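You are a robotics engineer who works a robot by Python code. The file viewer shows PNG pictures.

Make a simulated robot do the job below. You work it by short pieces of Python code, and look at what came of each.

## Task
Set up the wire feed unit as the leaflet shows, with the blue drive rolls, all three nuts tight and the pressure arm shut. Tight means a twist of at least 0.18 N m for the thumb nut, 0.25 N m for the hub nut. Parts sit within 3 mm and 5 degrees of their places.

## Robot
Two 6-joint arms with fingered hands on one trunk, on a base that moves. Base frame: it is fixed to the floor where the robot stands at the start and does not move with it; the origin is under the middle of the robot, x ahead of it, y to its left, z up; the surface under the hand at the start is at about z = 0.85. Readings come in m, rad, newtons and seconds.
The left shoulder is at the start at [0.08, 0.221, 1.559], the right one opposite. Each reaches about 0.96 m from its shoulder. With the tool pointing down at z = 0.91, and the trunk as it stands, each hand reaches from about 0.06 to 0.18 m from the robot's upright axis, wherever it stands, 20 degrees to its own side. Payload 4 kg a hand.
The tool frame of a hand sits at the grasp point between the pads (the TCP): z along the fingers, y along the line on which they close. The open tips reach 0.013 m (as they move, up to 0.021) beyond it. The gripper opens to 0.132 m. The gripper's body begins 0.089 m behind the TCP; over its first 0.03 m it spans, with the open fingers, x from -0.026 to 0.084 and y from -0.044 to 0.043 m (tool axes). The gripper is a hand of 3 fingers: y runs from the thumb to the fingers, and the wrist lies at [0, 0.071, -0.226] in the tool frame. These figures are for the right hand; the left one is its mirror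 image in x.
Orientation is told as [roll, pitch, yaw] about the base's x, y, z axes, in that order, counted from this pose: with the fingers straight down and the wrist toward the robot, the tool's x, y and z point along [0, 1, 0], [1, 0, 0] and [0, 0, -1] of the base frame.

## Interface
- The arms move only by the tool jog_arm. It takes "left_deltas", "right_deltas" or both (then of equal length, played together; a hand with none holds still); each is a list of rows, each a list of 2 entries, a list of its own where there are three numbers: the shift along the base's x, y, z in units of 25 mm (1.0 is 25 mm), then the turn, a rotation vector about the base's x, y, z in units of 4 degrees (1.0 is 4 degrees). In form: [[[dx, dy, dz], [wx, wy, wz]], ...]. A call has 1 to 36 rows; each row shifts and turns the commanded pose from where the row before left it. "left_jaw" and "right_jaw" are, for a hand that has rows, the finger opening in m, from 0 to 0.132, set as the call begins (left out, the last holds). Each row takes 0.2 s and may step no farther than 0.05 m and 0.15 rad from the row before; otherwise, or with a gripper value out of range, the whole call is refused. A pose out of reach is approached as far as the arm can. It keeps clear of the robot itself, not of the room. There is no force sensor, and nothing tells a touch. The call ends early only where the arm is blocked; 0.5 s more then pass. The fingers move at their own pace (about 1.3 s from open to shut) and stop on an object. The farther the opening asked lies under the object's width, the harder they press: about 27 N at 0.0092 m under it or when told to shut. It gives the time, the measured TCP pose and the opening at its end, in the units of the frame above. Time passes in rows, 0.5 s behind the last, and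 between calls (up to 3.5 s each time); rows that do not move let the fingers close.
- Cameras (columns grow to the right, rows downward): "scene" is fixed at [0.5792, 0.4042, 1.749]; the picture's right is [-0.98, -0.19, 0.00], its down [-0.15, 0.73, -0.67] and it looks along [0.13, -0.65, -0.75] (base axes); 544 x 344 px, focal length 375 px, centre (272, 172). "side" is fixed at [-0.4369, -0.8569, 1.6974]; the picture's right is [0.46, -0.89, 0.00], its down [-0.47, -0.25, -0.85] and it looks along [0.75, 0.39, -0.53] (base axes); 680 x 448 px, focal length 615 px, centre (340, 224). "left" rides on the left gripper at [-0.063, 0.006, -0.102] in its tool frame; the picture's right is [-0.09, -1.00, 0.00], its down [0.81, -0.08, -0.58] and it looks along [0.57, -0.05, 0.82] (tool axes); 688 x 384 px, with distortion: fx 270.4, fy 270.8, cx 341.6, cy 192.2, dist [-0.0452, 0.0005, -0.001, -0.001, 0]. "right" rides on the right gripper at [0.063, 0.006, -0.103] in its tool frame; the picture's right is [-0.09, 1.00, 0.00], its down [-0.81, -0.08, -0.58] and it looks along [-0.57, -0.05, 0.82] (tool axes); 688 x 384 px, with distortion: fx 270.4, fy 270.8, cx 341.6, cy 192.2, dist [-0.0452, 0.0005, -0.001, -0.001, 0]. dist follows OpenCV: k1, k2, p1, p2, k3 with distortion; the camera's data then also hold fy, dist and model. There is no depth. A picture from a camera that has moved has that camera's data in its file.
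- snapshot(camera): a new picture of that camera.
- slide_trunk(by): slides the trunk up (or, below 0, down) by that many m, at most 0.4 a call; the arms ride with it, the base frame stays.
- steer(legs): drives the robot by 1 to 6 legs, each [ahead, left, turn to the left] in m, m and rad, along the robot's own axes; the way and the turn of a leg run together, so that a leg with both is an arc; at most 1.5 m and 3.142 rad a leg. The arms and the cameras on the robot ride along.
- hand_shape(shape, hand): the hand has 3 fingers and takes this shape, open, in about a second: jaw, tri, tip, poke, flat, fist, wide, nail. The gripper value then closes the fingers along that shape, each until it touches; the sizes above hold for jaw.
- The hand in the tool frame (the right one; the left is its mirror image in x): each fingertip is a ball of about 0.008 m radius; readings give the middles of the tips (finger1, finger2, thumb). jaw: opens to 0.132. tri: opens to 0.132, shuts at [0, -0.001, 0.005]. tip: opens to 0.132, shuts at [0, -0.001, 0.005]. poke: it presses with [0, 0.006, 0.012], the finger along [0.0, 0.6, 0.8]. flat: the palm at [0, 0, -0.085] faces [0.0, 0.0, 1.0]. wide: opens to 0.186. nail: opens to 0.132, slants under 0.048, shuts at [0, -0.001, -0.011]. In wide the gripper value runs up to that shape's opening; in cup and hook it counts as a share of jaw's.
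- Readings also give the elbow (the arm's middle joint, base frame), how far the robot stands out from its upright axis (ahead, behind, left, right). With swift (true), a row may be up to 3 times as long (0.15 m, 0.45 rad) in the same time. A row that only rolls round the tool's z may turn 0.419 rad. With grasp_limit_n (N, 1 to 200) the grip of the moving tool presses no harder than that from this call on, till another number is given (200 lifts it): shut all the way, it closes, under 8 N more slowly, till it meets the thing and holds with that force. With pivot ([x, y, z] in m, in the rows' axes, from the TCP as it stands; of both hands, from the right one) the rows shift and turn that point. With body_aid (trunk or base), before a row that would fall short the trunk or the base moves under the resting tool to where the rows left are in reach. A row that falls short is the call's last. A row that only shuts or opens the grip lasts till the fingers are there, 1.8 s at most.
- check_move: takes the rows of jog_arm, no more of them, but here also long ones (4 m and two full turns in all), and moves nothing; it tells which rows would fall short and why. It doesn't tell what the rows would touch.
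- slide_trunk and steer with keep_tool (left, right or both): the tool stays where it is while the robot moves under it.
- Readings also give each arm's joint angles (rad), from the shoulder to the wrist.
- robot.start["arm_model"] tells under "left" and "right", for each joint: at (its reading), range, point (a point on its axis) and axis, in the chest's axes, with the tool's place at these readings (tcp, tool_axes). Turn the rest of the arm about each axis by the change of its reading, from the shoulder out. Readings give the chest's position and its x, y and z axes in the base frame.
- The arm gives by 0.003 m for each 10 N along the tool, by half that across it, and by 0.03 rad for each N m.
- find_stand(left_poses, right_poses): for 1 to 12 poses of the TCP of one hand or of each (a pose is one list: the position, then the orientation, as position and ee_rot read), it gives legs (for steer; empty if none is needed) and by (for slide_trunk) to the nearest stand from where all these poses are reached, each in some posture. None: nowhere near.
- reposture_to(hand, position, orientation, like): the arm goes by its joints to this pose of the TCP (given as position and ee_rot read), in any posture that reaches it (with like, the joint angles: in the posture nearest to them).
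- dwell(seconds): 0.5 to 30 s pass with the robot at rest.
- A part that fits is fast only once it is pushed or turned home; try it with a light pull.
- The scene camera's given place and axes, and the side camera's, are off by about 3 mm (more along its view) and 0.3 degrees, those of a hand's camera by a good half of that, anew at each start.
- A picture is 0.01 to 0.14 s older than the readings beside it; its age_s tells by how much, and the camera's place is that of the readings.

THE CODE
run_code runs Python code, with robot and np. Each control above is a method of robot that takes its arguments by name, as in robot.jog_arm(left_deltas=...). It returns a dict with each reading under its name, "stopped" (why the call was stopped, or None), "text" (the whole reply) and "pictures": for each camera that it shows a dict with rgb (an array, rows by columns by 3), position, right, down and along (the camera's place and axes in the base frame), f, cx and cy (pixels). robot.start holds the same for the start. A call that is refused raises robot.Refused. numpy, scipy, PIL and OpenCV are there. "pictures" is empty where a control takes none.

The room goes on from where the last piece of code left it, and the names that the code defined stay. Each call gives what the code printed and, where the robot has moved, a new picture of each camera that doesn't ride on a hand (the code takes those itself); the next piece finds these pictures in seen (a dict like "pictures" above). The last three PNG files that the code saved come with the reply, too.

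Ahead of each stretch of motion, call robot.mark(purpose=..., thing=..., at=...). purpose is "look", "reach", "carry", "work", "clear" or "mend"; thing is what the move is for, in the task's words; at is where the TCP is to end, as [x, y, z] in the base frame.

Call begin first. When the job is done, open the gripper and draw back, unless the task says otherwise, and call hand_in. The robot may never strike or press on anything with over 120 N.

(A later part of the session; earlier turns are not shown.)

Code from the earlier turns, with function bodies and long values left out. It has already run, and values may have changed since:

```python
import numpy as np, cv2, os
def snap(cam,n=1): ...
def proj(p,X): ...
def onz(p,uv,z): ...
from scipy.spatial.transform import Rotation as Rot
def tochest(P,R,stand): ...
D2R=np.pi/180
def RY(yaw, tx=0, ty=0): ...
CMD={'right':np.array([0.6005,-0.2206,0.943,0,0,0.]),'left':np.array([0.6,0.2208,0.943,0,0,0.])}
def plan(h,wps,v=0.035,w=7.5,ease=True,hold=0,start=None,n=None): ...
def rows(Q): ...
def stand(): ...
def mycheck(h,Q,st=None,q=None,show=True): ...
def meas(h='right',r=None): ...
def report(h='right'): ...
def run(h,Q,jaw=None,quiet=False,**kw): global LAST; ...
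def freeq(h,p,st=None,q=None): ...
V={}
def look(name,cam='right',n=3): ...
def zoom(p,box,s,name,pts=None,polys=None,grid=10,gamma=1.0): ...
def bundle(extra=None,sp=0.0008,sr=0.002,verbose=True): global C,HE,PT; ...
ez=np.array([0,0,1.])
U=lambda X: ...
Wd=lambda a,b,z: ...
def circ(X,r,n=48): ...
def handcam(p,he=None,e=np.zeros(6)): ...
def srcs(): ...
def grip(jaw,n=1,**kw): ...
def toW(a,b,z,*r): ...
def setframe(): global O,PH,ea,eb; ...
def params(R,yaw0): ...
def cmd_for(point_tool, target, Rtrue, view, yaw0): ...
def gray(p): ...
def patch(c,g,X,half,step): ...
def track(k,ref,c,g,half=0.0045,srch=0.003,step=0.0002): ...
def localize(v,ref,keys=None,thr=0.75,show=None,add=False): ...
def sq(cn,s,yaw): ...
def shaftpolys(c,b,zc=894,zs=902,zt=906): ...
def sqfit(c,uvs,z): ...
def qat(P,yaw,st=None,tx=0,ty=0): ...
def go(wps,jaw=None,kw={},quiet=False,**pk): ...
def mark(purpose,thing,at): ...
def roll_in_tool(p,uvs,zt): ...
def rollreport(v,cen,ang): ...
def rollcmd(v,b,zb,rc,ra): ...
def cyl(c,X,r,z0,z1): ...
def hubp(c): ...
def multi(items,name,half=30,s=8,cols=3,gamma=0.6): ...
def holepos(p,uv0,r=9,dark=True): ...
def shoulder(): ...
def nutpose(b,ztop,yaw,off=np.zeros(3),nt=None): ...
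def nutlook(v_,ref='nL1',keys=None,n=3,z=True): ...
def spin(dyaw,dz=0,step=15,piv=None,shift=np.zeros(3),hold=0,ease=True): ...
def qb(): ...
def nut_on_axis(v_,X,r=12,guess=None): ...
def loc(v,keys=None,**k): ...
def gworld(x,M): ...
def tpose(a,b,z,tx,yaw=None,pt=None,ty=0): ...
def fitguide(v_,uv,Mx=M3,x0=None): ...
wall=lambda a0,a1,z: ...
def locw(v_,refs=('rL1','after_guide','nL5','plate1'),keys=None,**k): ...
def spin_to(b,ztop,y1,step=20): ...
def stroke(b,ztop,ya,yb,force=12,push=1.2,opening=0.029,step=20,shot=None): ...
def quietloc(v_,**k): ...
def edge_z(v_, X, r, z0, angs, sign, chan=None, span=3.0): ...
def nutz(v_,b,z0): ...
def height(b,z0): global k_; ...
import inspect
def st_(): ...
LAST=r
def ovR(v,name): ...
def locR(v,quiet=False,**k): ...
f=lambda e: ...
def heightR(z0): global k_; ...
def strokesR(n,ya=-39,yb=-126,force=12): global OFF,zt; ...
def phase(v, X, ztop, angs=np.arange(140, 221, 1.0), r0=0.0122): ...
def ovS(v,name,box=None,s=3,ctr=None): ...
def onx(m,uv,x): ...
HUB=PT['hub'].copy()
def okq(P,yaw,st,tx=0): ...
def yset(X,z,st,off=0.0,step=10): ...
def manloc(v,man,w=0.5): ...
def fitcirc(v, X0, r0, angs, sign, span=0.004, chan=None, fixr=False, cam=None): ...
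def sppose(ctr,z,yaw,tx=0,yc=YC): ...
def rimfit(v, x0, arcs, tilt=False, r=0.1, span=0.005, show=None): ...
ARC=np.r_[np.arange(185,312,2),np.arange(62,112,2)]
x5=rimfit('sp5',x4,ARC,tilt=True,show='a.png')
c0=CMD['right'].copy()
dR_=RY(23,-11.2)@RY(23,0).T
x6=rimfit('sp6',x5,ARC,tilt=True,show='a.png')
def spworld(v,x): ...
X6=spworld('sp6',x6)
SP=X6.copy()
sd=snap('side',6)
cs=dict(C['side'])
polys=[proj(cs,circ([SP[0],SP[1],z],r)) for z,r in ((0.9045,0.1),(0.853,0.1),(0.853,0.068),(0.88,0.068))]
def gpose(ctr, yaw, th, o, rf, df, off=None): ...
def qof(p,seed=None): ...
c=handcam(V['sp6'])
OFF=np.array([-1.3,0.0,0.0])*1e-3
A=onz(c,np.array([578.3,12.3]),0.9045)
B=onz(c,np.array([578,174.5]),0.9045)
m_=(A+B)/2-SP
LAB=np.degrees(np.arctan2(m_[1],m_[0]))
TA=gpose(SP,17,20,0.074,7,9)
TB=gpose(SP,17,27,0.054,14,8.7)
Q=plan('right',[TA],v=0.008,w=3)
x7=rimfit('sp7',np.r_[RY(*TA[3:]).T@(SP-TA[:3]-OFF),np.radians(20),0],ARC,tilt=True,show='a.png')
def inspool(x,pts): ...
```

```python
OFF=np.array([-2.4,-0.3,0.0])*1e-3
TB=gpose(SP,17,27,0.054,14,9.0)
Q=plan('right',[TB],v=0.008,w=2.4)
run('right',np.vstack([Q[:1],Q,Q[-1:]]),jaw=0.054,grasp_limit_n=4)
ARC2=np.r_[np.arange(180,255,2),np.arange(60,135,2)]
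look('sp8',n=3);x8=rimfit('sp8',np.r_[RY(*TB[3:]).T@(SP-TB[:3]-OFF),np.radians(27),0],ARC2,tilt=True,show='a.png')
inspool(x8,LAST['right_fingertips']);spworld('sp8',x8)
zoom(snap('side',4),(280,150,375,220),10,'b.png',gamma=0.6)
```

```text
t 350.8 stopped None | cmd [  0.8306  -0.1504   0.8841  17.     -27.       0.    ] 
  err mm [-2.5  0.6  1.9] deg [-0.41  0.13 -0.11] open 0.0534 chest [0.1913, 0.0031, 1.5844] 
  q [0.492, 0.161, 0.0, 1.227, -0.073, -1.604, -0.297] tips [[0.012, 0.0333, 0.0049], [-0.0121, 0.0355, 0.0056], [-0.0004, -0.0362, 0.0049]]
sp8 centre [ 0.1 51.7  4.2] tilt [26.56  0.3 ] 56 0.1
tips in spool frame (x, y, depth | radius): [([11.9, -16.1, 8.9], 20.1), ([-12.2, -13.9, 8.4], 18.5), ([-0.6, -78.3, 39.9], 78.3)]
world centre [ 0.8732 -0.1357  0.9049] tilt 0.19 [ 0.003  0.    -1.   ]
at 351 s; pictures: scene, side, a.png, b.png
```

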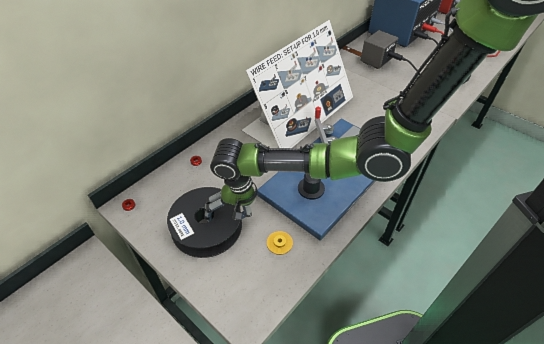

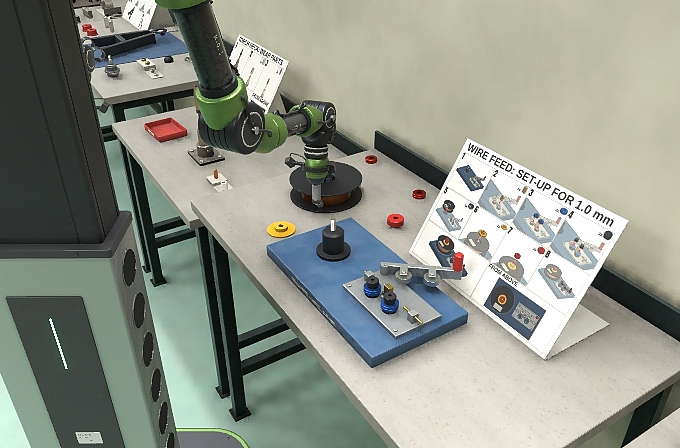

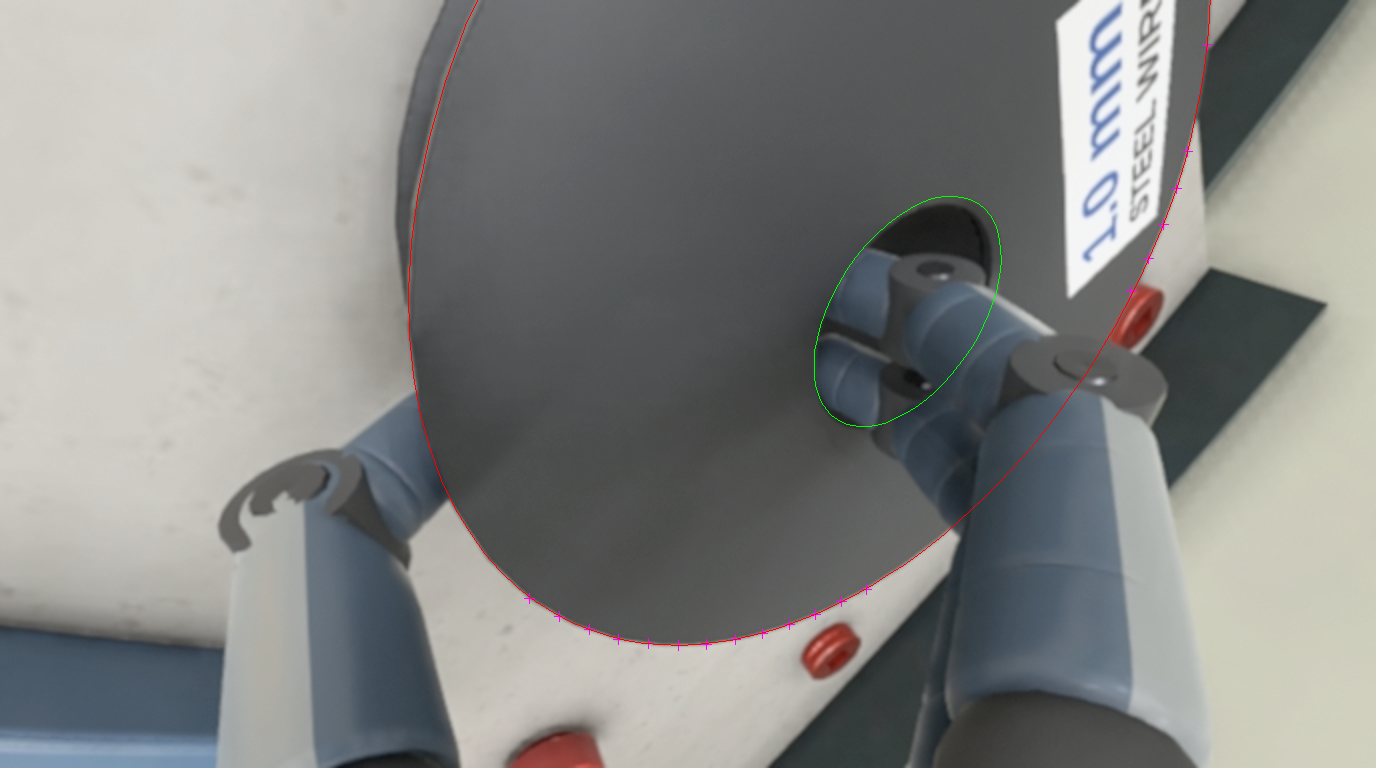

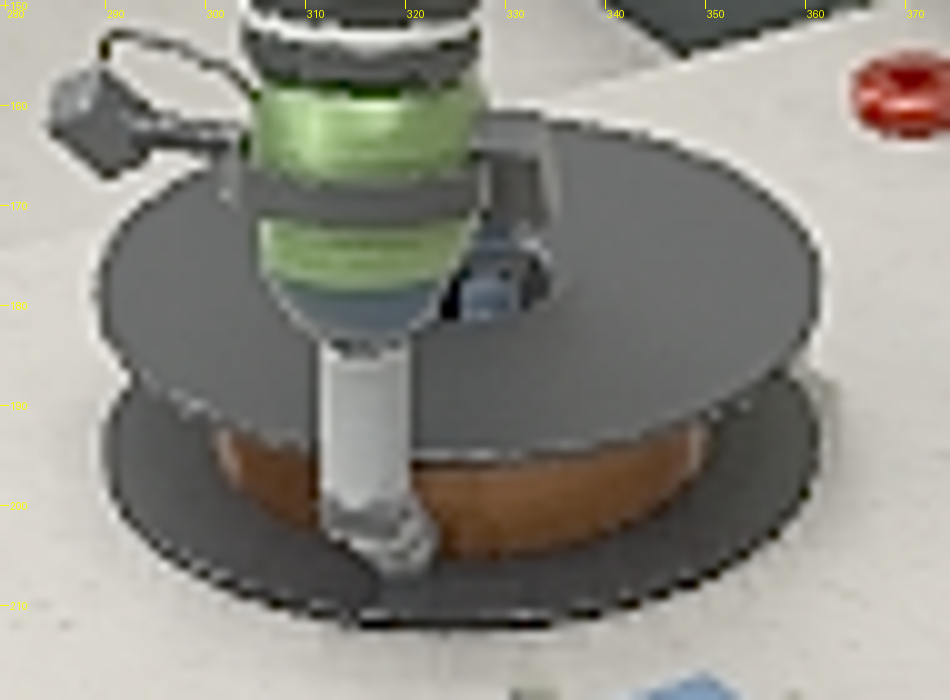

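```python
grip(0.0,grasp_limit_n=200)
look('sp9',n=3);x9=rimfit('sp9',x8,ARC2,tilt=True);inspool(x9,LAST['right_fingertips']);spworld('sp9',x9)
mark('carry','spool',gpose(np.r_[HUB[:2],0.962],123,27,0.046,17,10)[:3])
c0=CMD['right'].copy();T=c0.copy();T[2]+=0.022
go([T],v=0.005,hold=1)
look('sp10',n=3);x10=rimfit('sp10',x9,ARC2,tilt=True,show='a.png');inspool(x10,LAST['right_fingertips']);spworld('sp10',x10)
zoom(snap('side',4),(280,140,375,220),10,'b.png',gamma=0.6)
```

```text
t 351.6 stopped None | cmd [  0.8306  -0.1504   0.8841  17.     -27.       0.    ] 
  err mm [-1.8  0.8 -0.9] deg [-0.41  0.13 -0.11] open 0.047 chest [0.1942, 0.0033, 1.583] 
  q [0.49, 0.159, 0.0, 1.223, -0.073, -1.6, -0.297] tips [[0.0119, 0.0313, 0.0048], [-0.0122, 0.031, 0.0052], [-0.0002, -0.0305, 0.0032]]
sp9 centre [-0.1 51.7  2.9] tilt [26.77  0.21] 57 0.09
tips in spool frame (x, y, depth | radius): [([11.9, -17.3, 10.9], 21.0), ([-12.2, -17.4, 11.4], 21.3), ([-0.2, -73.2, 37.3], 73.2)]
world centre [ 0.8734 -0.136   0.9041] tilt 0.11 [ 0.    -0.002 -1.   ]
t 354.0 stopped None | cmd [  0.8306  -0.1504   0.9061  17.     -27.       0.    ] 
  err mm [-3.2  0.4 -0.5] deg [-0.35  0.45 -0.2 ] open 0.0427 chest [0.1981, 0.0025, 1.5832] 
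  q [0.492, 0.136, 0.0, 1.326, -0.073, -1.681, -0.304] tips [[0.0117, 0.0303, 0.0065], [-0.0119, 0.0295, 0.0062], [0.0001, -0.0306, 0.0027]]
sp10 centre [111.3  66.9 -39. ] tilt [45.16 -1.23] 27 0.0
tips in spool frame (x, y, depth | radius): [([-98.4, 7.3, 60.0], 98.7), ([-122.0, 6.7, 60.8], 122.2), ([-109.6, -38.3, 100.7], 116.1)]
world centre [ 0.8362 -0.0312  0.9697] tilt 18.68 [-0.299 -0.114 -0.947]
at 354 s; pictures: scene, side, a.png, b.png
```

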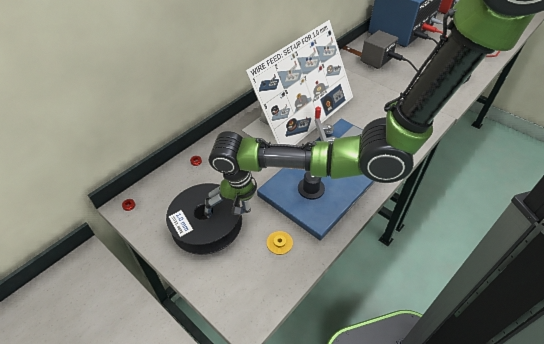

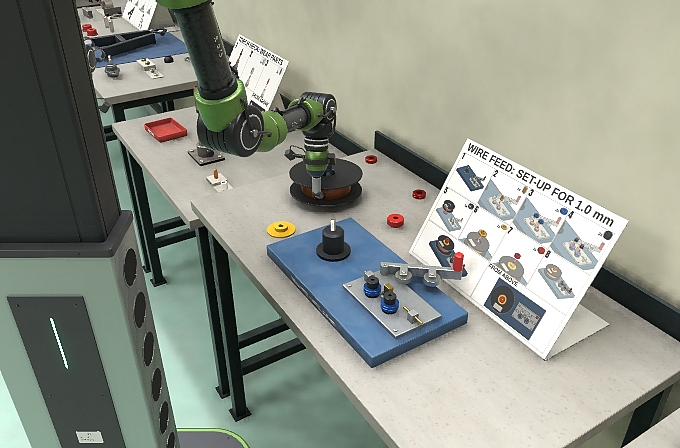

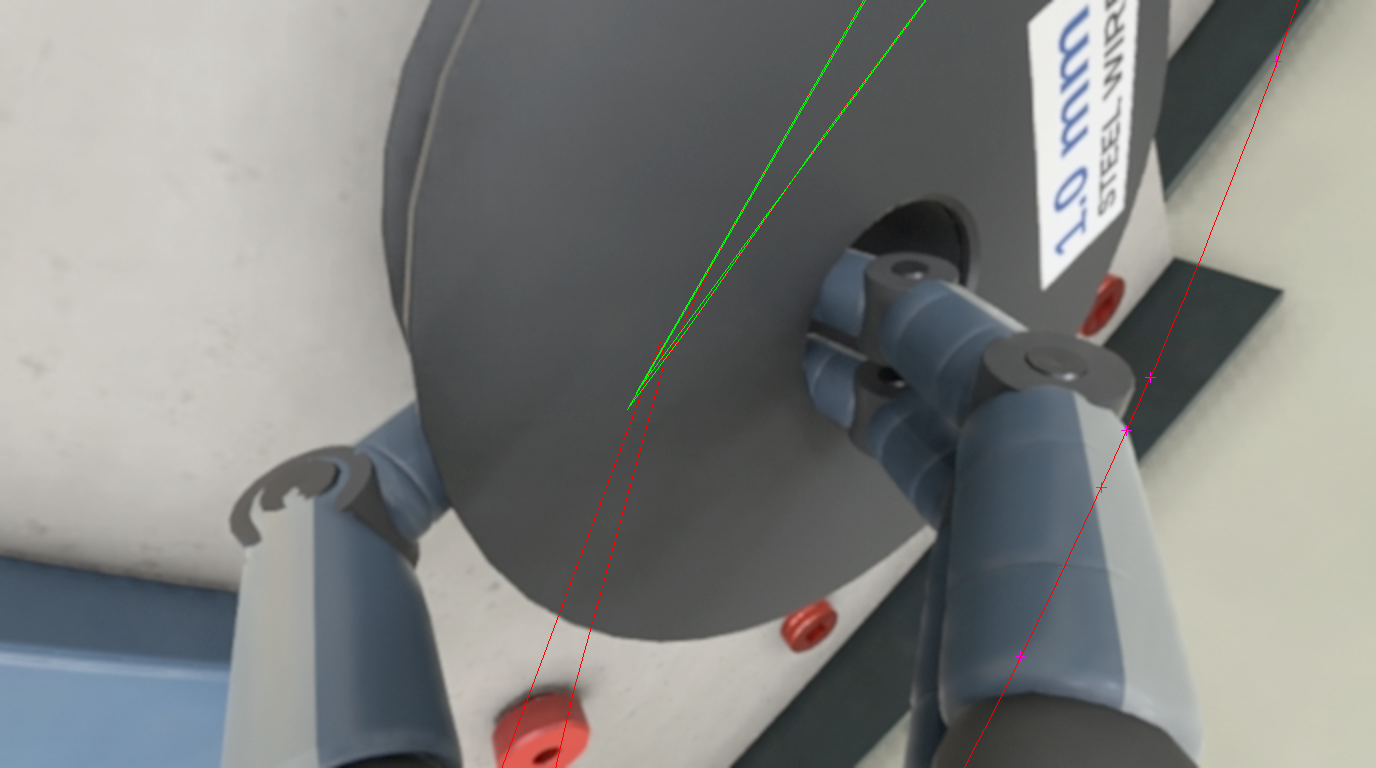

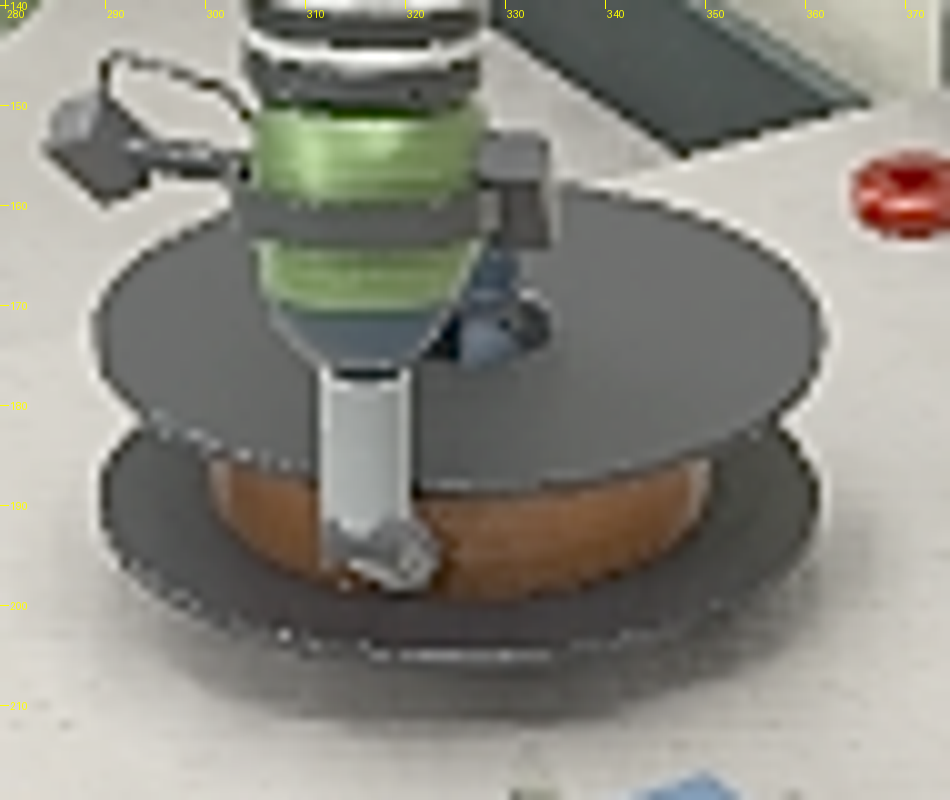

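```python
ARC2=np.r_[np.arange(178,250,2),np.arange(70,125,2)]
x10=rimfit('sp10',[0,0.0495,0.008,np.radians(30),0],ARC2,tilt=True,show='a.png',span=0.006);inspool(x10,LAST['right_fingertips']);spworld('sp10',x10)
look('sp11',n=3);x11=rimfit('sp11',x10,ARC2,tilt=True);inspool(x11,LAST['right_fingertips'])
print(V['sp10'].get('age_s'),V['sp11'].get('age_s'))
```

```text
sp10 centre [-0.4 49.4  8.2] tilt [29.3   0.46] 48 0.09
tips in spool frame (x, y, depth | radius): [([12.1, -17.5, 8.0], 21.3), ([-11.5, -18.4, 7.9], 21.7), ([0.4, -72.5, 34.4], 72.5)]
world centre [ 0.8738 -0.1367  0.92  ] tilt 2.77 [-0.047 -0.01  -0.999]
sp11 centre [ 0.7 49.6  7.9] tilt [29.48  0.37] 50 0.11
tips in spool frame (x, y, depth | radius): [([11.0, -17.4, 8.4], 20.6), ([-12.6, -18.3, 8.3], 22.2), ([-0.7, -72.3, 34.9], 72.3)]
0.094 0.094
at 354 s; pictures: a.png
```

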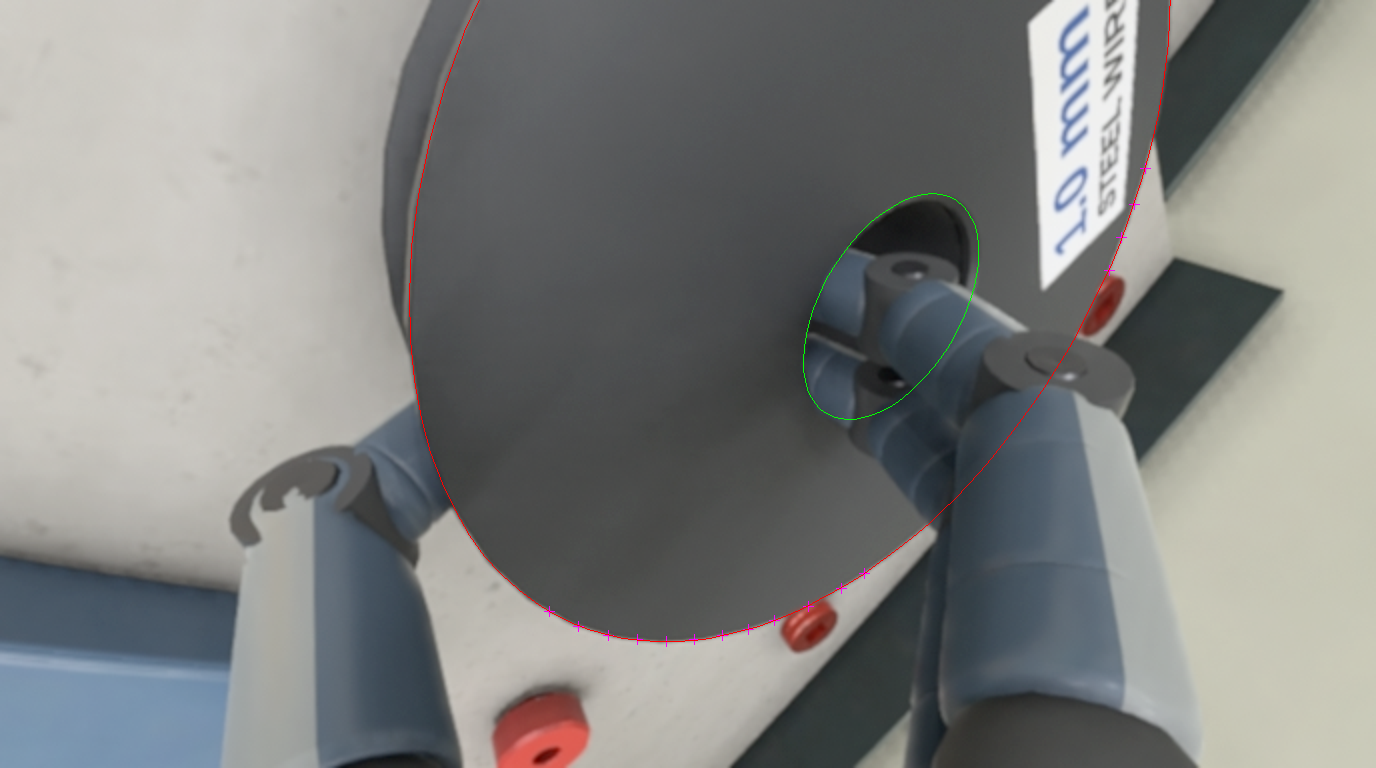

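```python
LAST=robot.dwell(seconds=2.5);report()
look('sp12',n=3);x12=rimfit('sp12',x10,ARC2,tilt=True,show='a.png');inspool(x12,LAST['right_fingertips']);spworld('sp12',x12)
g0_=gray(V['sp11']).astype(np.float32);g1_=gray(V['sp12']).astype(np.float32)
for nm,(u0,v0,u1,v1) in dict(label=(510,10,575,145),rim=(280,300,380,335),bore=(425,92,490,122),left=(188,20,235,150)).items():
    w=np.eye(2,3,dtype=np.float32)
    try:
        cc,w=cv2.findTransformECC(g0_[v0:v1,u0:u1],g1_[v0:v1,u0:u1],w,cv2.MOTION_TRANSLATION);print(nm,w[:,2].round(2),round(cc,3))
    except Exception as e: print(nm,'fail')
```

```text
t 356.5 stopped None | cmd [  0.8306  -0.1504   0.9061  17.     -27.       0.    ] 
  err mm [-3.3  0.  -0.5] deg [-0.33  0.03 -0.2 ] open 0.0427 chest [0.1978, 0.0025, 1.5832] 
  q [0.492, 0.131, 0.0, 1.33, -0.073, -1.674, -0.304] tips [[0.0117, 0.0303, 0.0065], [-0.0119, 0.0295, 0.0062], [0.0001, -0.0306, 0.0027]]
sp12 centre [-0.4 49.4  8.2] tilt [29.36  0.56] 47 0.13
tips in spool frame (x, y, depth | radius): [([12.0, -17.5, 8.0], 21.2), ([-11.6, -18.4, 7.9], 21.7), ([0.3, -72.5, 34.4], 72.5)]
world centre [ 0.8735 -0.1372  0.9204] tilt 2.47 [-0.042 -0.009 -0.999]
label [-0.17 -0.13] 0.997
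rim [-0.24 -0.2 ] 0.997
bore [-0.28 -0.  ] 0.997
left [-0.2   0.11] 0.988
at 357 s; pictures: scene, side, a.png
```

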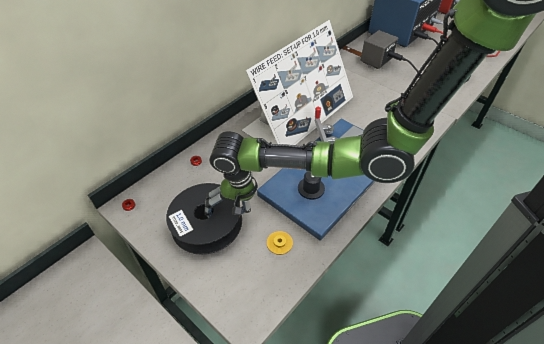

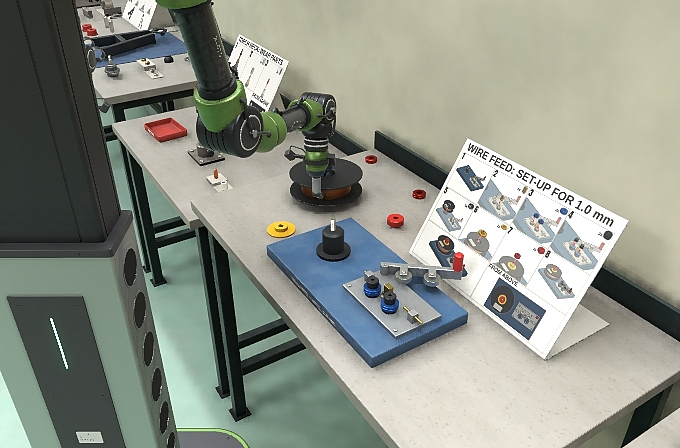

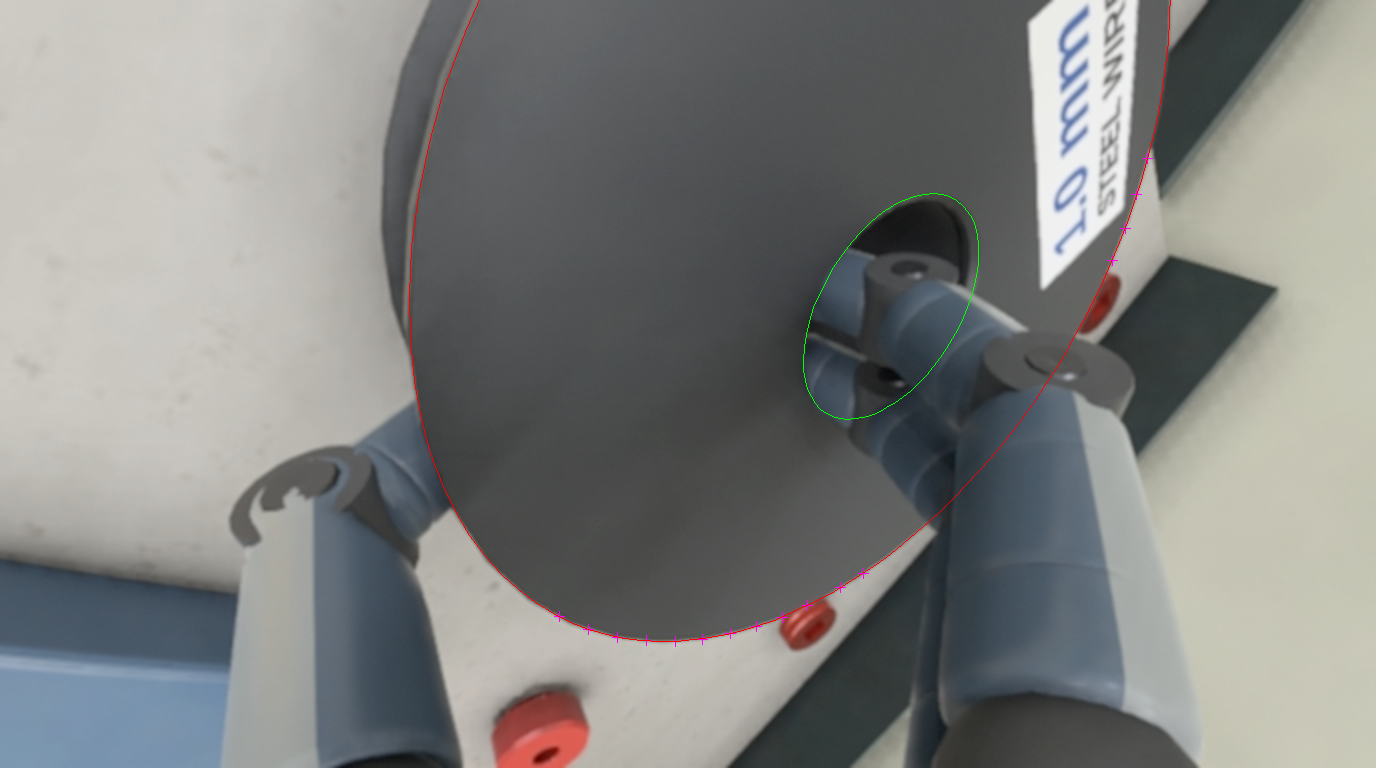

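```python
XS=x12[:3].copy();OFF=np.array([-2.5,-0.3,-0.3])*1e-3
def ptplan(pt,wps,off=None,**k):
    # path of a point that rides with the tool; wps are true places of that point with yaw, tx, ty
    off=OFF if off is None else off
    c=CMD['right'];s=np.r_[c[:3]+RY(*c[3:])@pt+off,c[3:]]
    W=plan('right',wps,start=s,**k)
    return np.array([np.r_[w[:3]-RY(*w[3:])@pt-off,w[3:]] for w in W])
def gorun(Q,jaw=None,quiet=False,lead=0,**kw):
    w,_=mycheck('right',Q,show=False);r=robot.check_move(right_deltas=rows(Q)[:36])
    if 'every row' not in r['text'] or w>0.002:
        print('NOT RUN',w,r['text']);mycheck('right',Q);raise RuntimeError('path')
    return run('right',np.vstack([Q[:1]]*lead+[Q]),jaw=jaw,quiet=quiet,**kw)
YP=17+149.5-43.5;print(YP)
wps=[np.r_[Wd(160,480,955),25,-29.4,-0.5],np.r_[Wd(118,400,1012),55,-29.4,-0.5],np.r_[Wd(72,315,1040),88,-29.4,-0.5],np.r_[HUB[:2],1.040,YP,-29.4,-0.5]]
Q=ptplan(XS,wps,v=0.017,w=5.5);print(len(Q))
for q_ in Q[::3]: print(U(q_[:3]+RY(*q_[3:])@XS+OFF).round(0),q_[3:].round(0))
gorun(Q)
look('sp13',n=3);x13=rimfit('sp13',x12,ARC2,tilt=True,show='a.png');inspool(x13,LAST['right_fingertips']);print(U(spworld('sp13',x13)))
```

```text
123.0
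24
[170. 498. 921.] [ 17. -27.   0.]
[160. 479. 956.] [ 25. -29.  -0.]
[141. 445. 987.] [ 38. -29.  -0.]
[ 121.  406. 1009.] [ 53. -29.  -0.]
[  99.  365. 1028.] [ 69. -29.  -0.]
[  77.  324. 1040.] [ 85. -29.  -0.]
[  54.  281. 1040.] [100. -29.  -0.]
[  30.  237. 1040.] [116. -29.  -0.]
t 362.0 stopped None | cmd [  0.6273  -0.3437   1.0232 123.     -29.4     -0.5   ] 
  err mm [-2.9 -1.  -1.2] deg [ 0.42 -0.46 -0.5 ] open 0.0425 chest [0.1959, 0.0008, 1.5839] 
  q [1.169, -0.037, 0.0, 1.859, -0.038, -1.641, -2.827] tips [[0.0121, 0.0282, 0.0069], [-0.0118, 0.0289, 0.0065], [-0.0001, -0.0316, 0.0024]]
sp13 centre [ 53.5  70.  -24.4] tilt [35.03 10.39] 39 0.12
tips in spool frame (x, y, depth | radius): [([-48.3, -18.6, 42.0], 51.7), ([-71.7, -19.5, 37.2], 74.3), ([-62.7, -70.8, 70.4], 94.6)]
world centre [ 0.5523 -0.3329  1.0767] tilt 10.48 [-0.076 -0.166 -0.983]
[  -7.4384  166.2049 1076.6919]
at 362 s; pictures: scene, side, a.png
```

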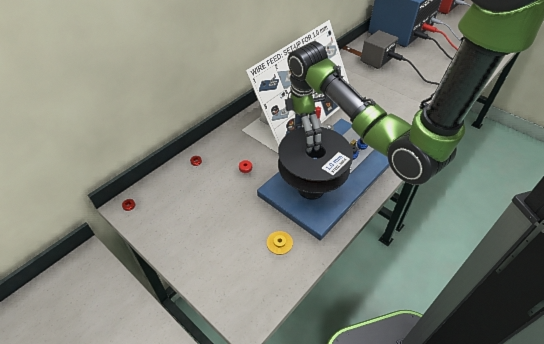

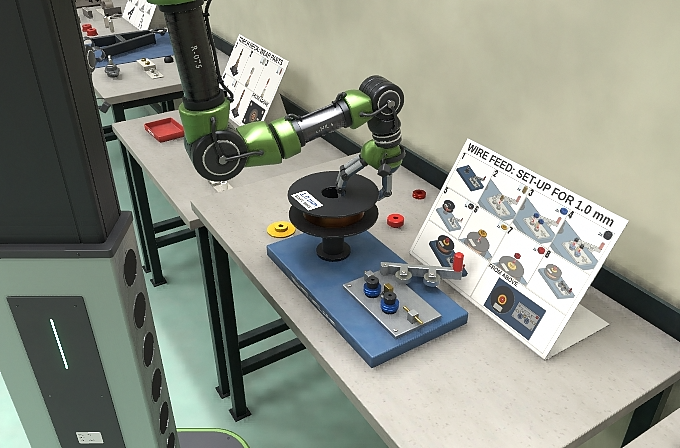

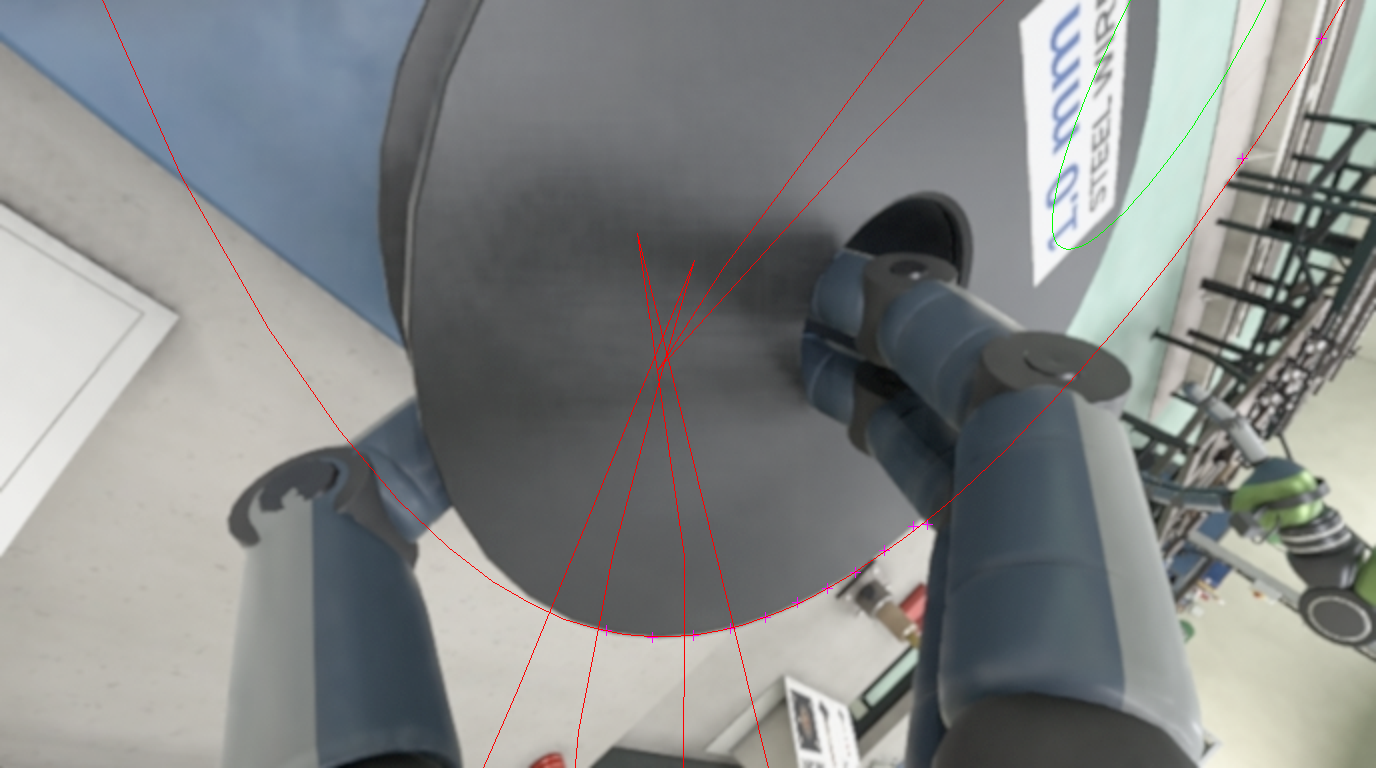

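```python
ARC2=np.r_[np.arange(178,258,2),np.arange(64,130,2)]
x13=rimfit('sp13',[0,0.0485,0.0098,np.radians(30.3),0.008],ARC2,tilt=True,show='a.png',span=0.006);inspool(x13,LAST['right_fingertips']);X13=spworld('sp13',x13);print(U(X13),U(HUB))
c=handcam(V['sp13']);print('lfBL',proj(c,PT['lfBL']),'seen',(89.2,158.2))
sc=snap('scene',6);sd=snap('side',6)
def fixedcam(nm,p): c=dict(C[nm]);c['rgb']=p['rgb'];return c
for nm,p,box,f in (('scene',sc,(265,115,365,215),'b.png'),('side',sd,(280,165,390,270),'c.png')):
    c=fixedcam(nm,p);zoom(p,box,9,f,polys=[proj(c,circ(X13,0.1)),proj(c,circ(X13-ez*0.0545,0.1)),proj(c,circ(X13,0.0273)),proj(c,circ([*HUB[:2],0.886],0.04)),proj(c,circ([*HUB[:2],0.886],0.025))],gamma=0.7)
```

```text
sp13 centre [ 0.6 48.5  9.5] tilt [30.04  0.69] 65 0.1
tips in spool frame (x, y, depth | radius): [([11.4, -18.9, 8.1], 22.1), ([-12.5, -18.5, 7.1], 22.3), ([-0.9, -72.9, 34.0], 72.9)]
world centre [ 0.5987 -0.3059  1.0375] tilt 0.57 [ 0.009 -0.004 -1.   ]
[  18.7989  212.9379 1037.5363] [ 18.6811 214.7982 971.0375]
lfBL [ 89.3464 159.0784] seen (89.2, 158.2)
at 362 s; pictures: a.png, b.png, c.png
```

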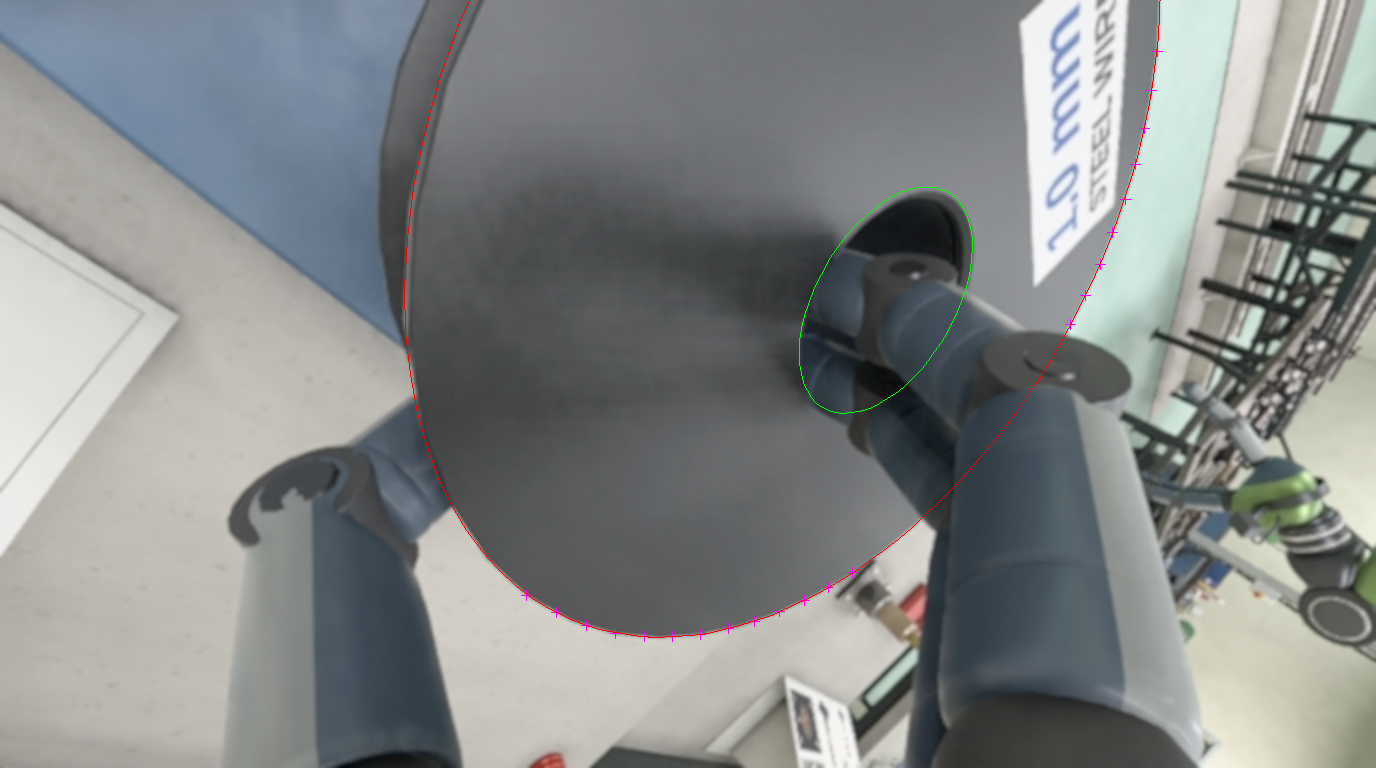

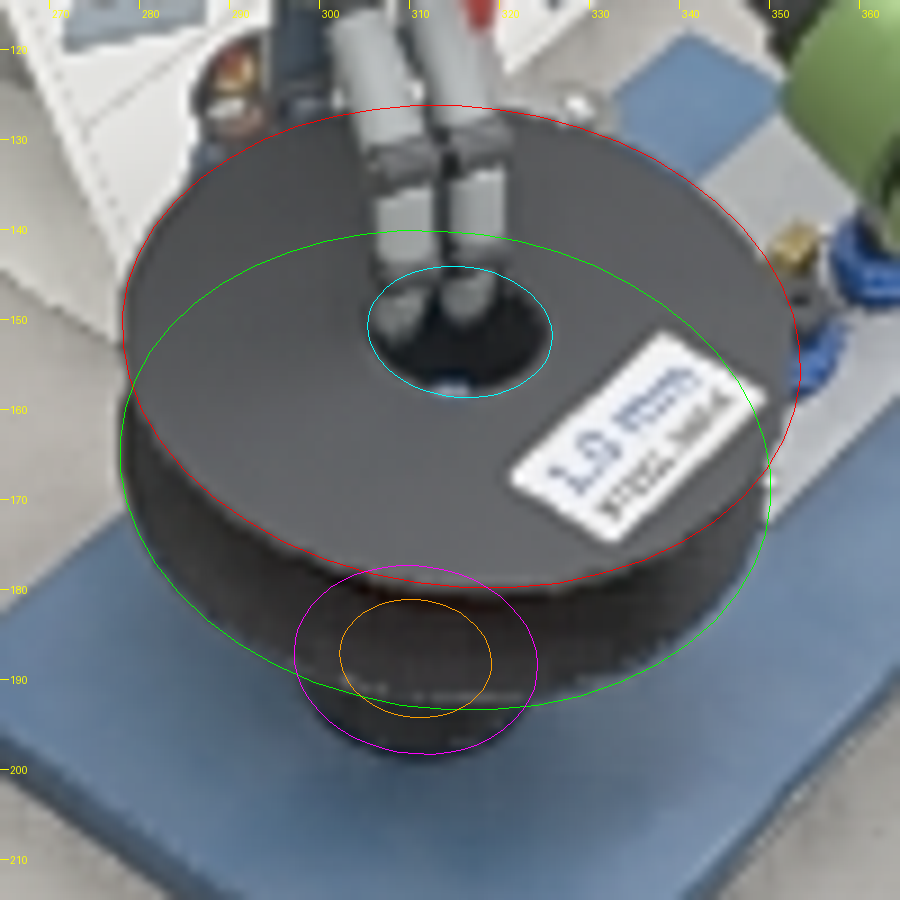

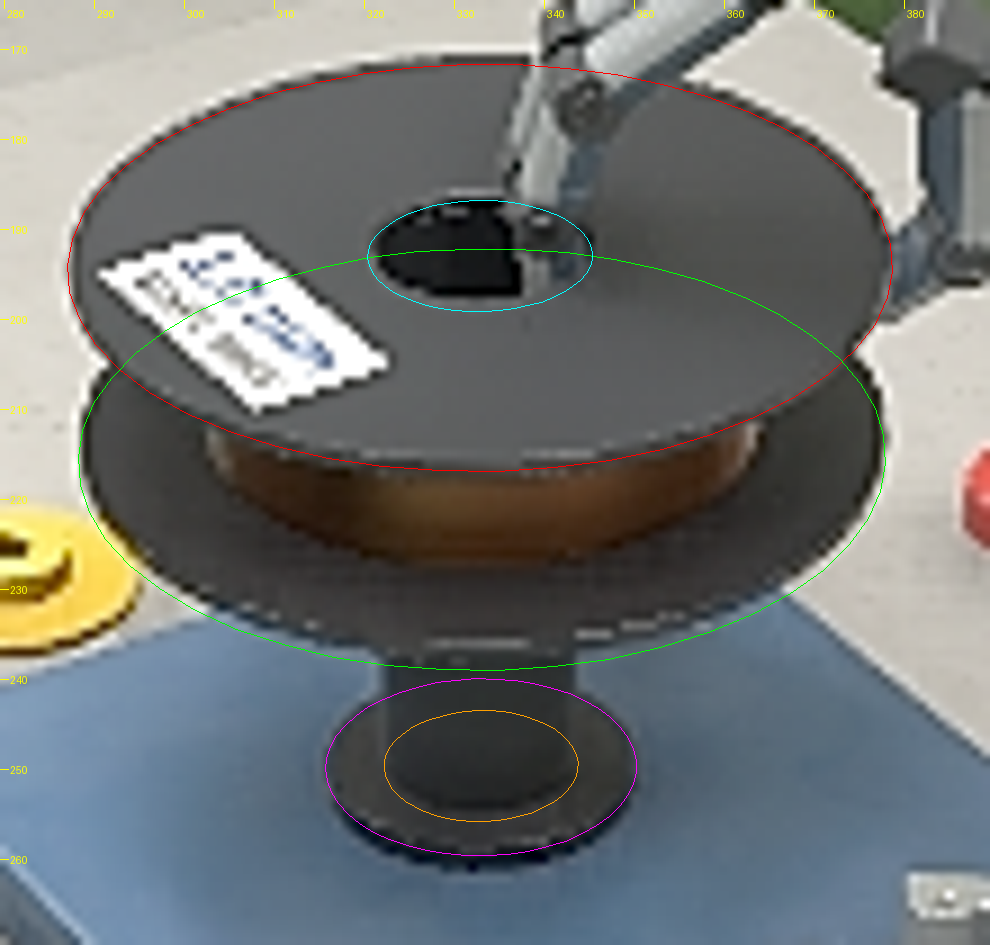

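```python
XS=x13[:3].copy();P,R=handcam(V['sp13'])['pose'];OFF=P+R@XS-(CMD['right'][:3]+RY(*CMD['right'][3:])@XS);print(OFF*1e3)
Q=ptplan(XS,[np.r_[HUB[:2],0.9995,YP,-29.8,-0.7]],v=0.009);gorun(np.vstack([Q,Q[-1:]]))
look('sp14',n=3);x14=rimfit('sp14',x13,ARC2,tilt=True,show='a.png',span=0.004);inspool(x14,LAST['right_fingertips']);X14=spworld('sp14',x14);print(U(X14))
def ovfix(X):
    sc=snap('scene',6);sd=snap('side',6)
    for nm,p,box,f in (('scene',sc,(265,125,365,215),'b.png'),('side',sd,(280,180,390,280),'c.png')):
        c=fixedcam(nm,p);zoom(p,box,9,f,polys=[proj(c,circ(X,0.1)),proj(c,circ(X-ez*0.0545,0.1)),proj(c,circ(X,0.0273)),proj(c,circ([*HUB[:2],0.888],0.04))],pts=[proj(c,HUB)],gamma=0.6)
ovfix(X14);print('lfBL',proj(handcam(V['sp14']),PT['lfBL']))
```

```text
[-2.6017 -1.2919 -1.1733]
t 364.5 stopped None | cmd [  0.628   -0.342    0.9848 123.     -29.8     -0.7   ] 
  err mm [-2.1 -0.4  0.5] deg [ 0.02 -0.15 -0.29] open 0.0425 chest [0.1957, 0.0009, 1.5839] 
  q [1.162, -0.045, 0.0, 1.758, -0.042, -1.538, -2.817] tips [[0.0121, 0.0282, 0.0069], [-0.0118, 0.0289, 0.0065], [-0.0001, -0.0316, 0.0024]]
sp14 centre [-0.3 48.4  9.9] tilt [29.94  0.8 ] 66 0.1
tips in spool frame (x, y, depth | radius): [([12.4, -19.0, 7.7], 22.7), ([-11.5, -18.7, 6.6], 21.9), ([0.0, -73.1, 33.4], 73.1)]
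world centre [ 0.6004 -0.3022  1.0003] tilt 0.12 [ 0.002 -0.001 -1.   ]
[  18.4226  217.0635 1000.3015]
lfBL [ 71.4581 178.6269]
at 364 s; pictures: scene, side, a.png, b.png, c.png
```

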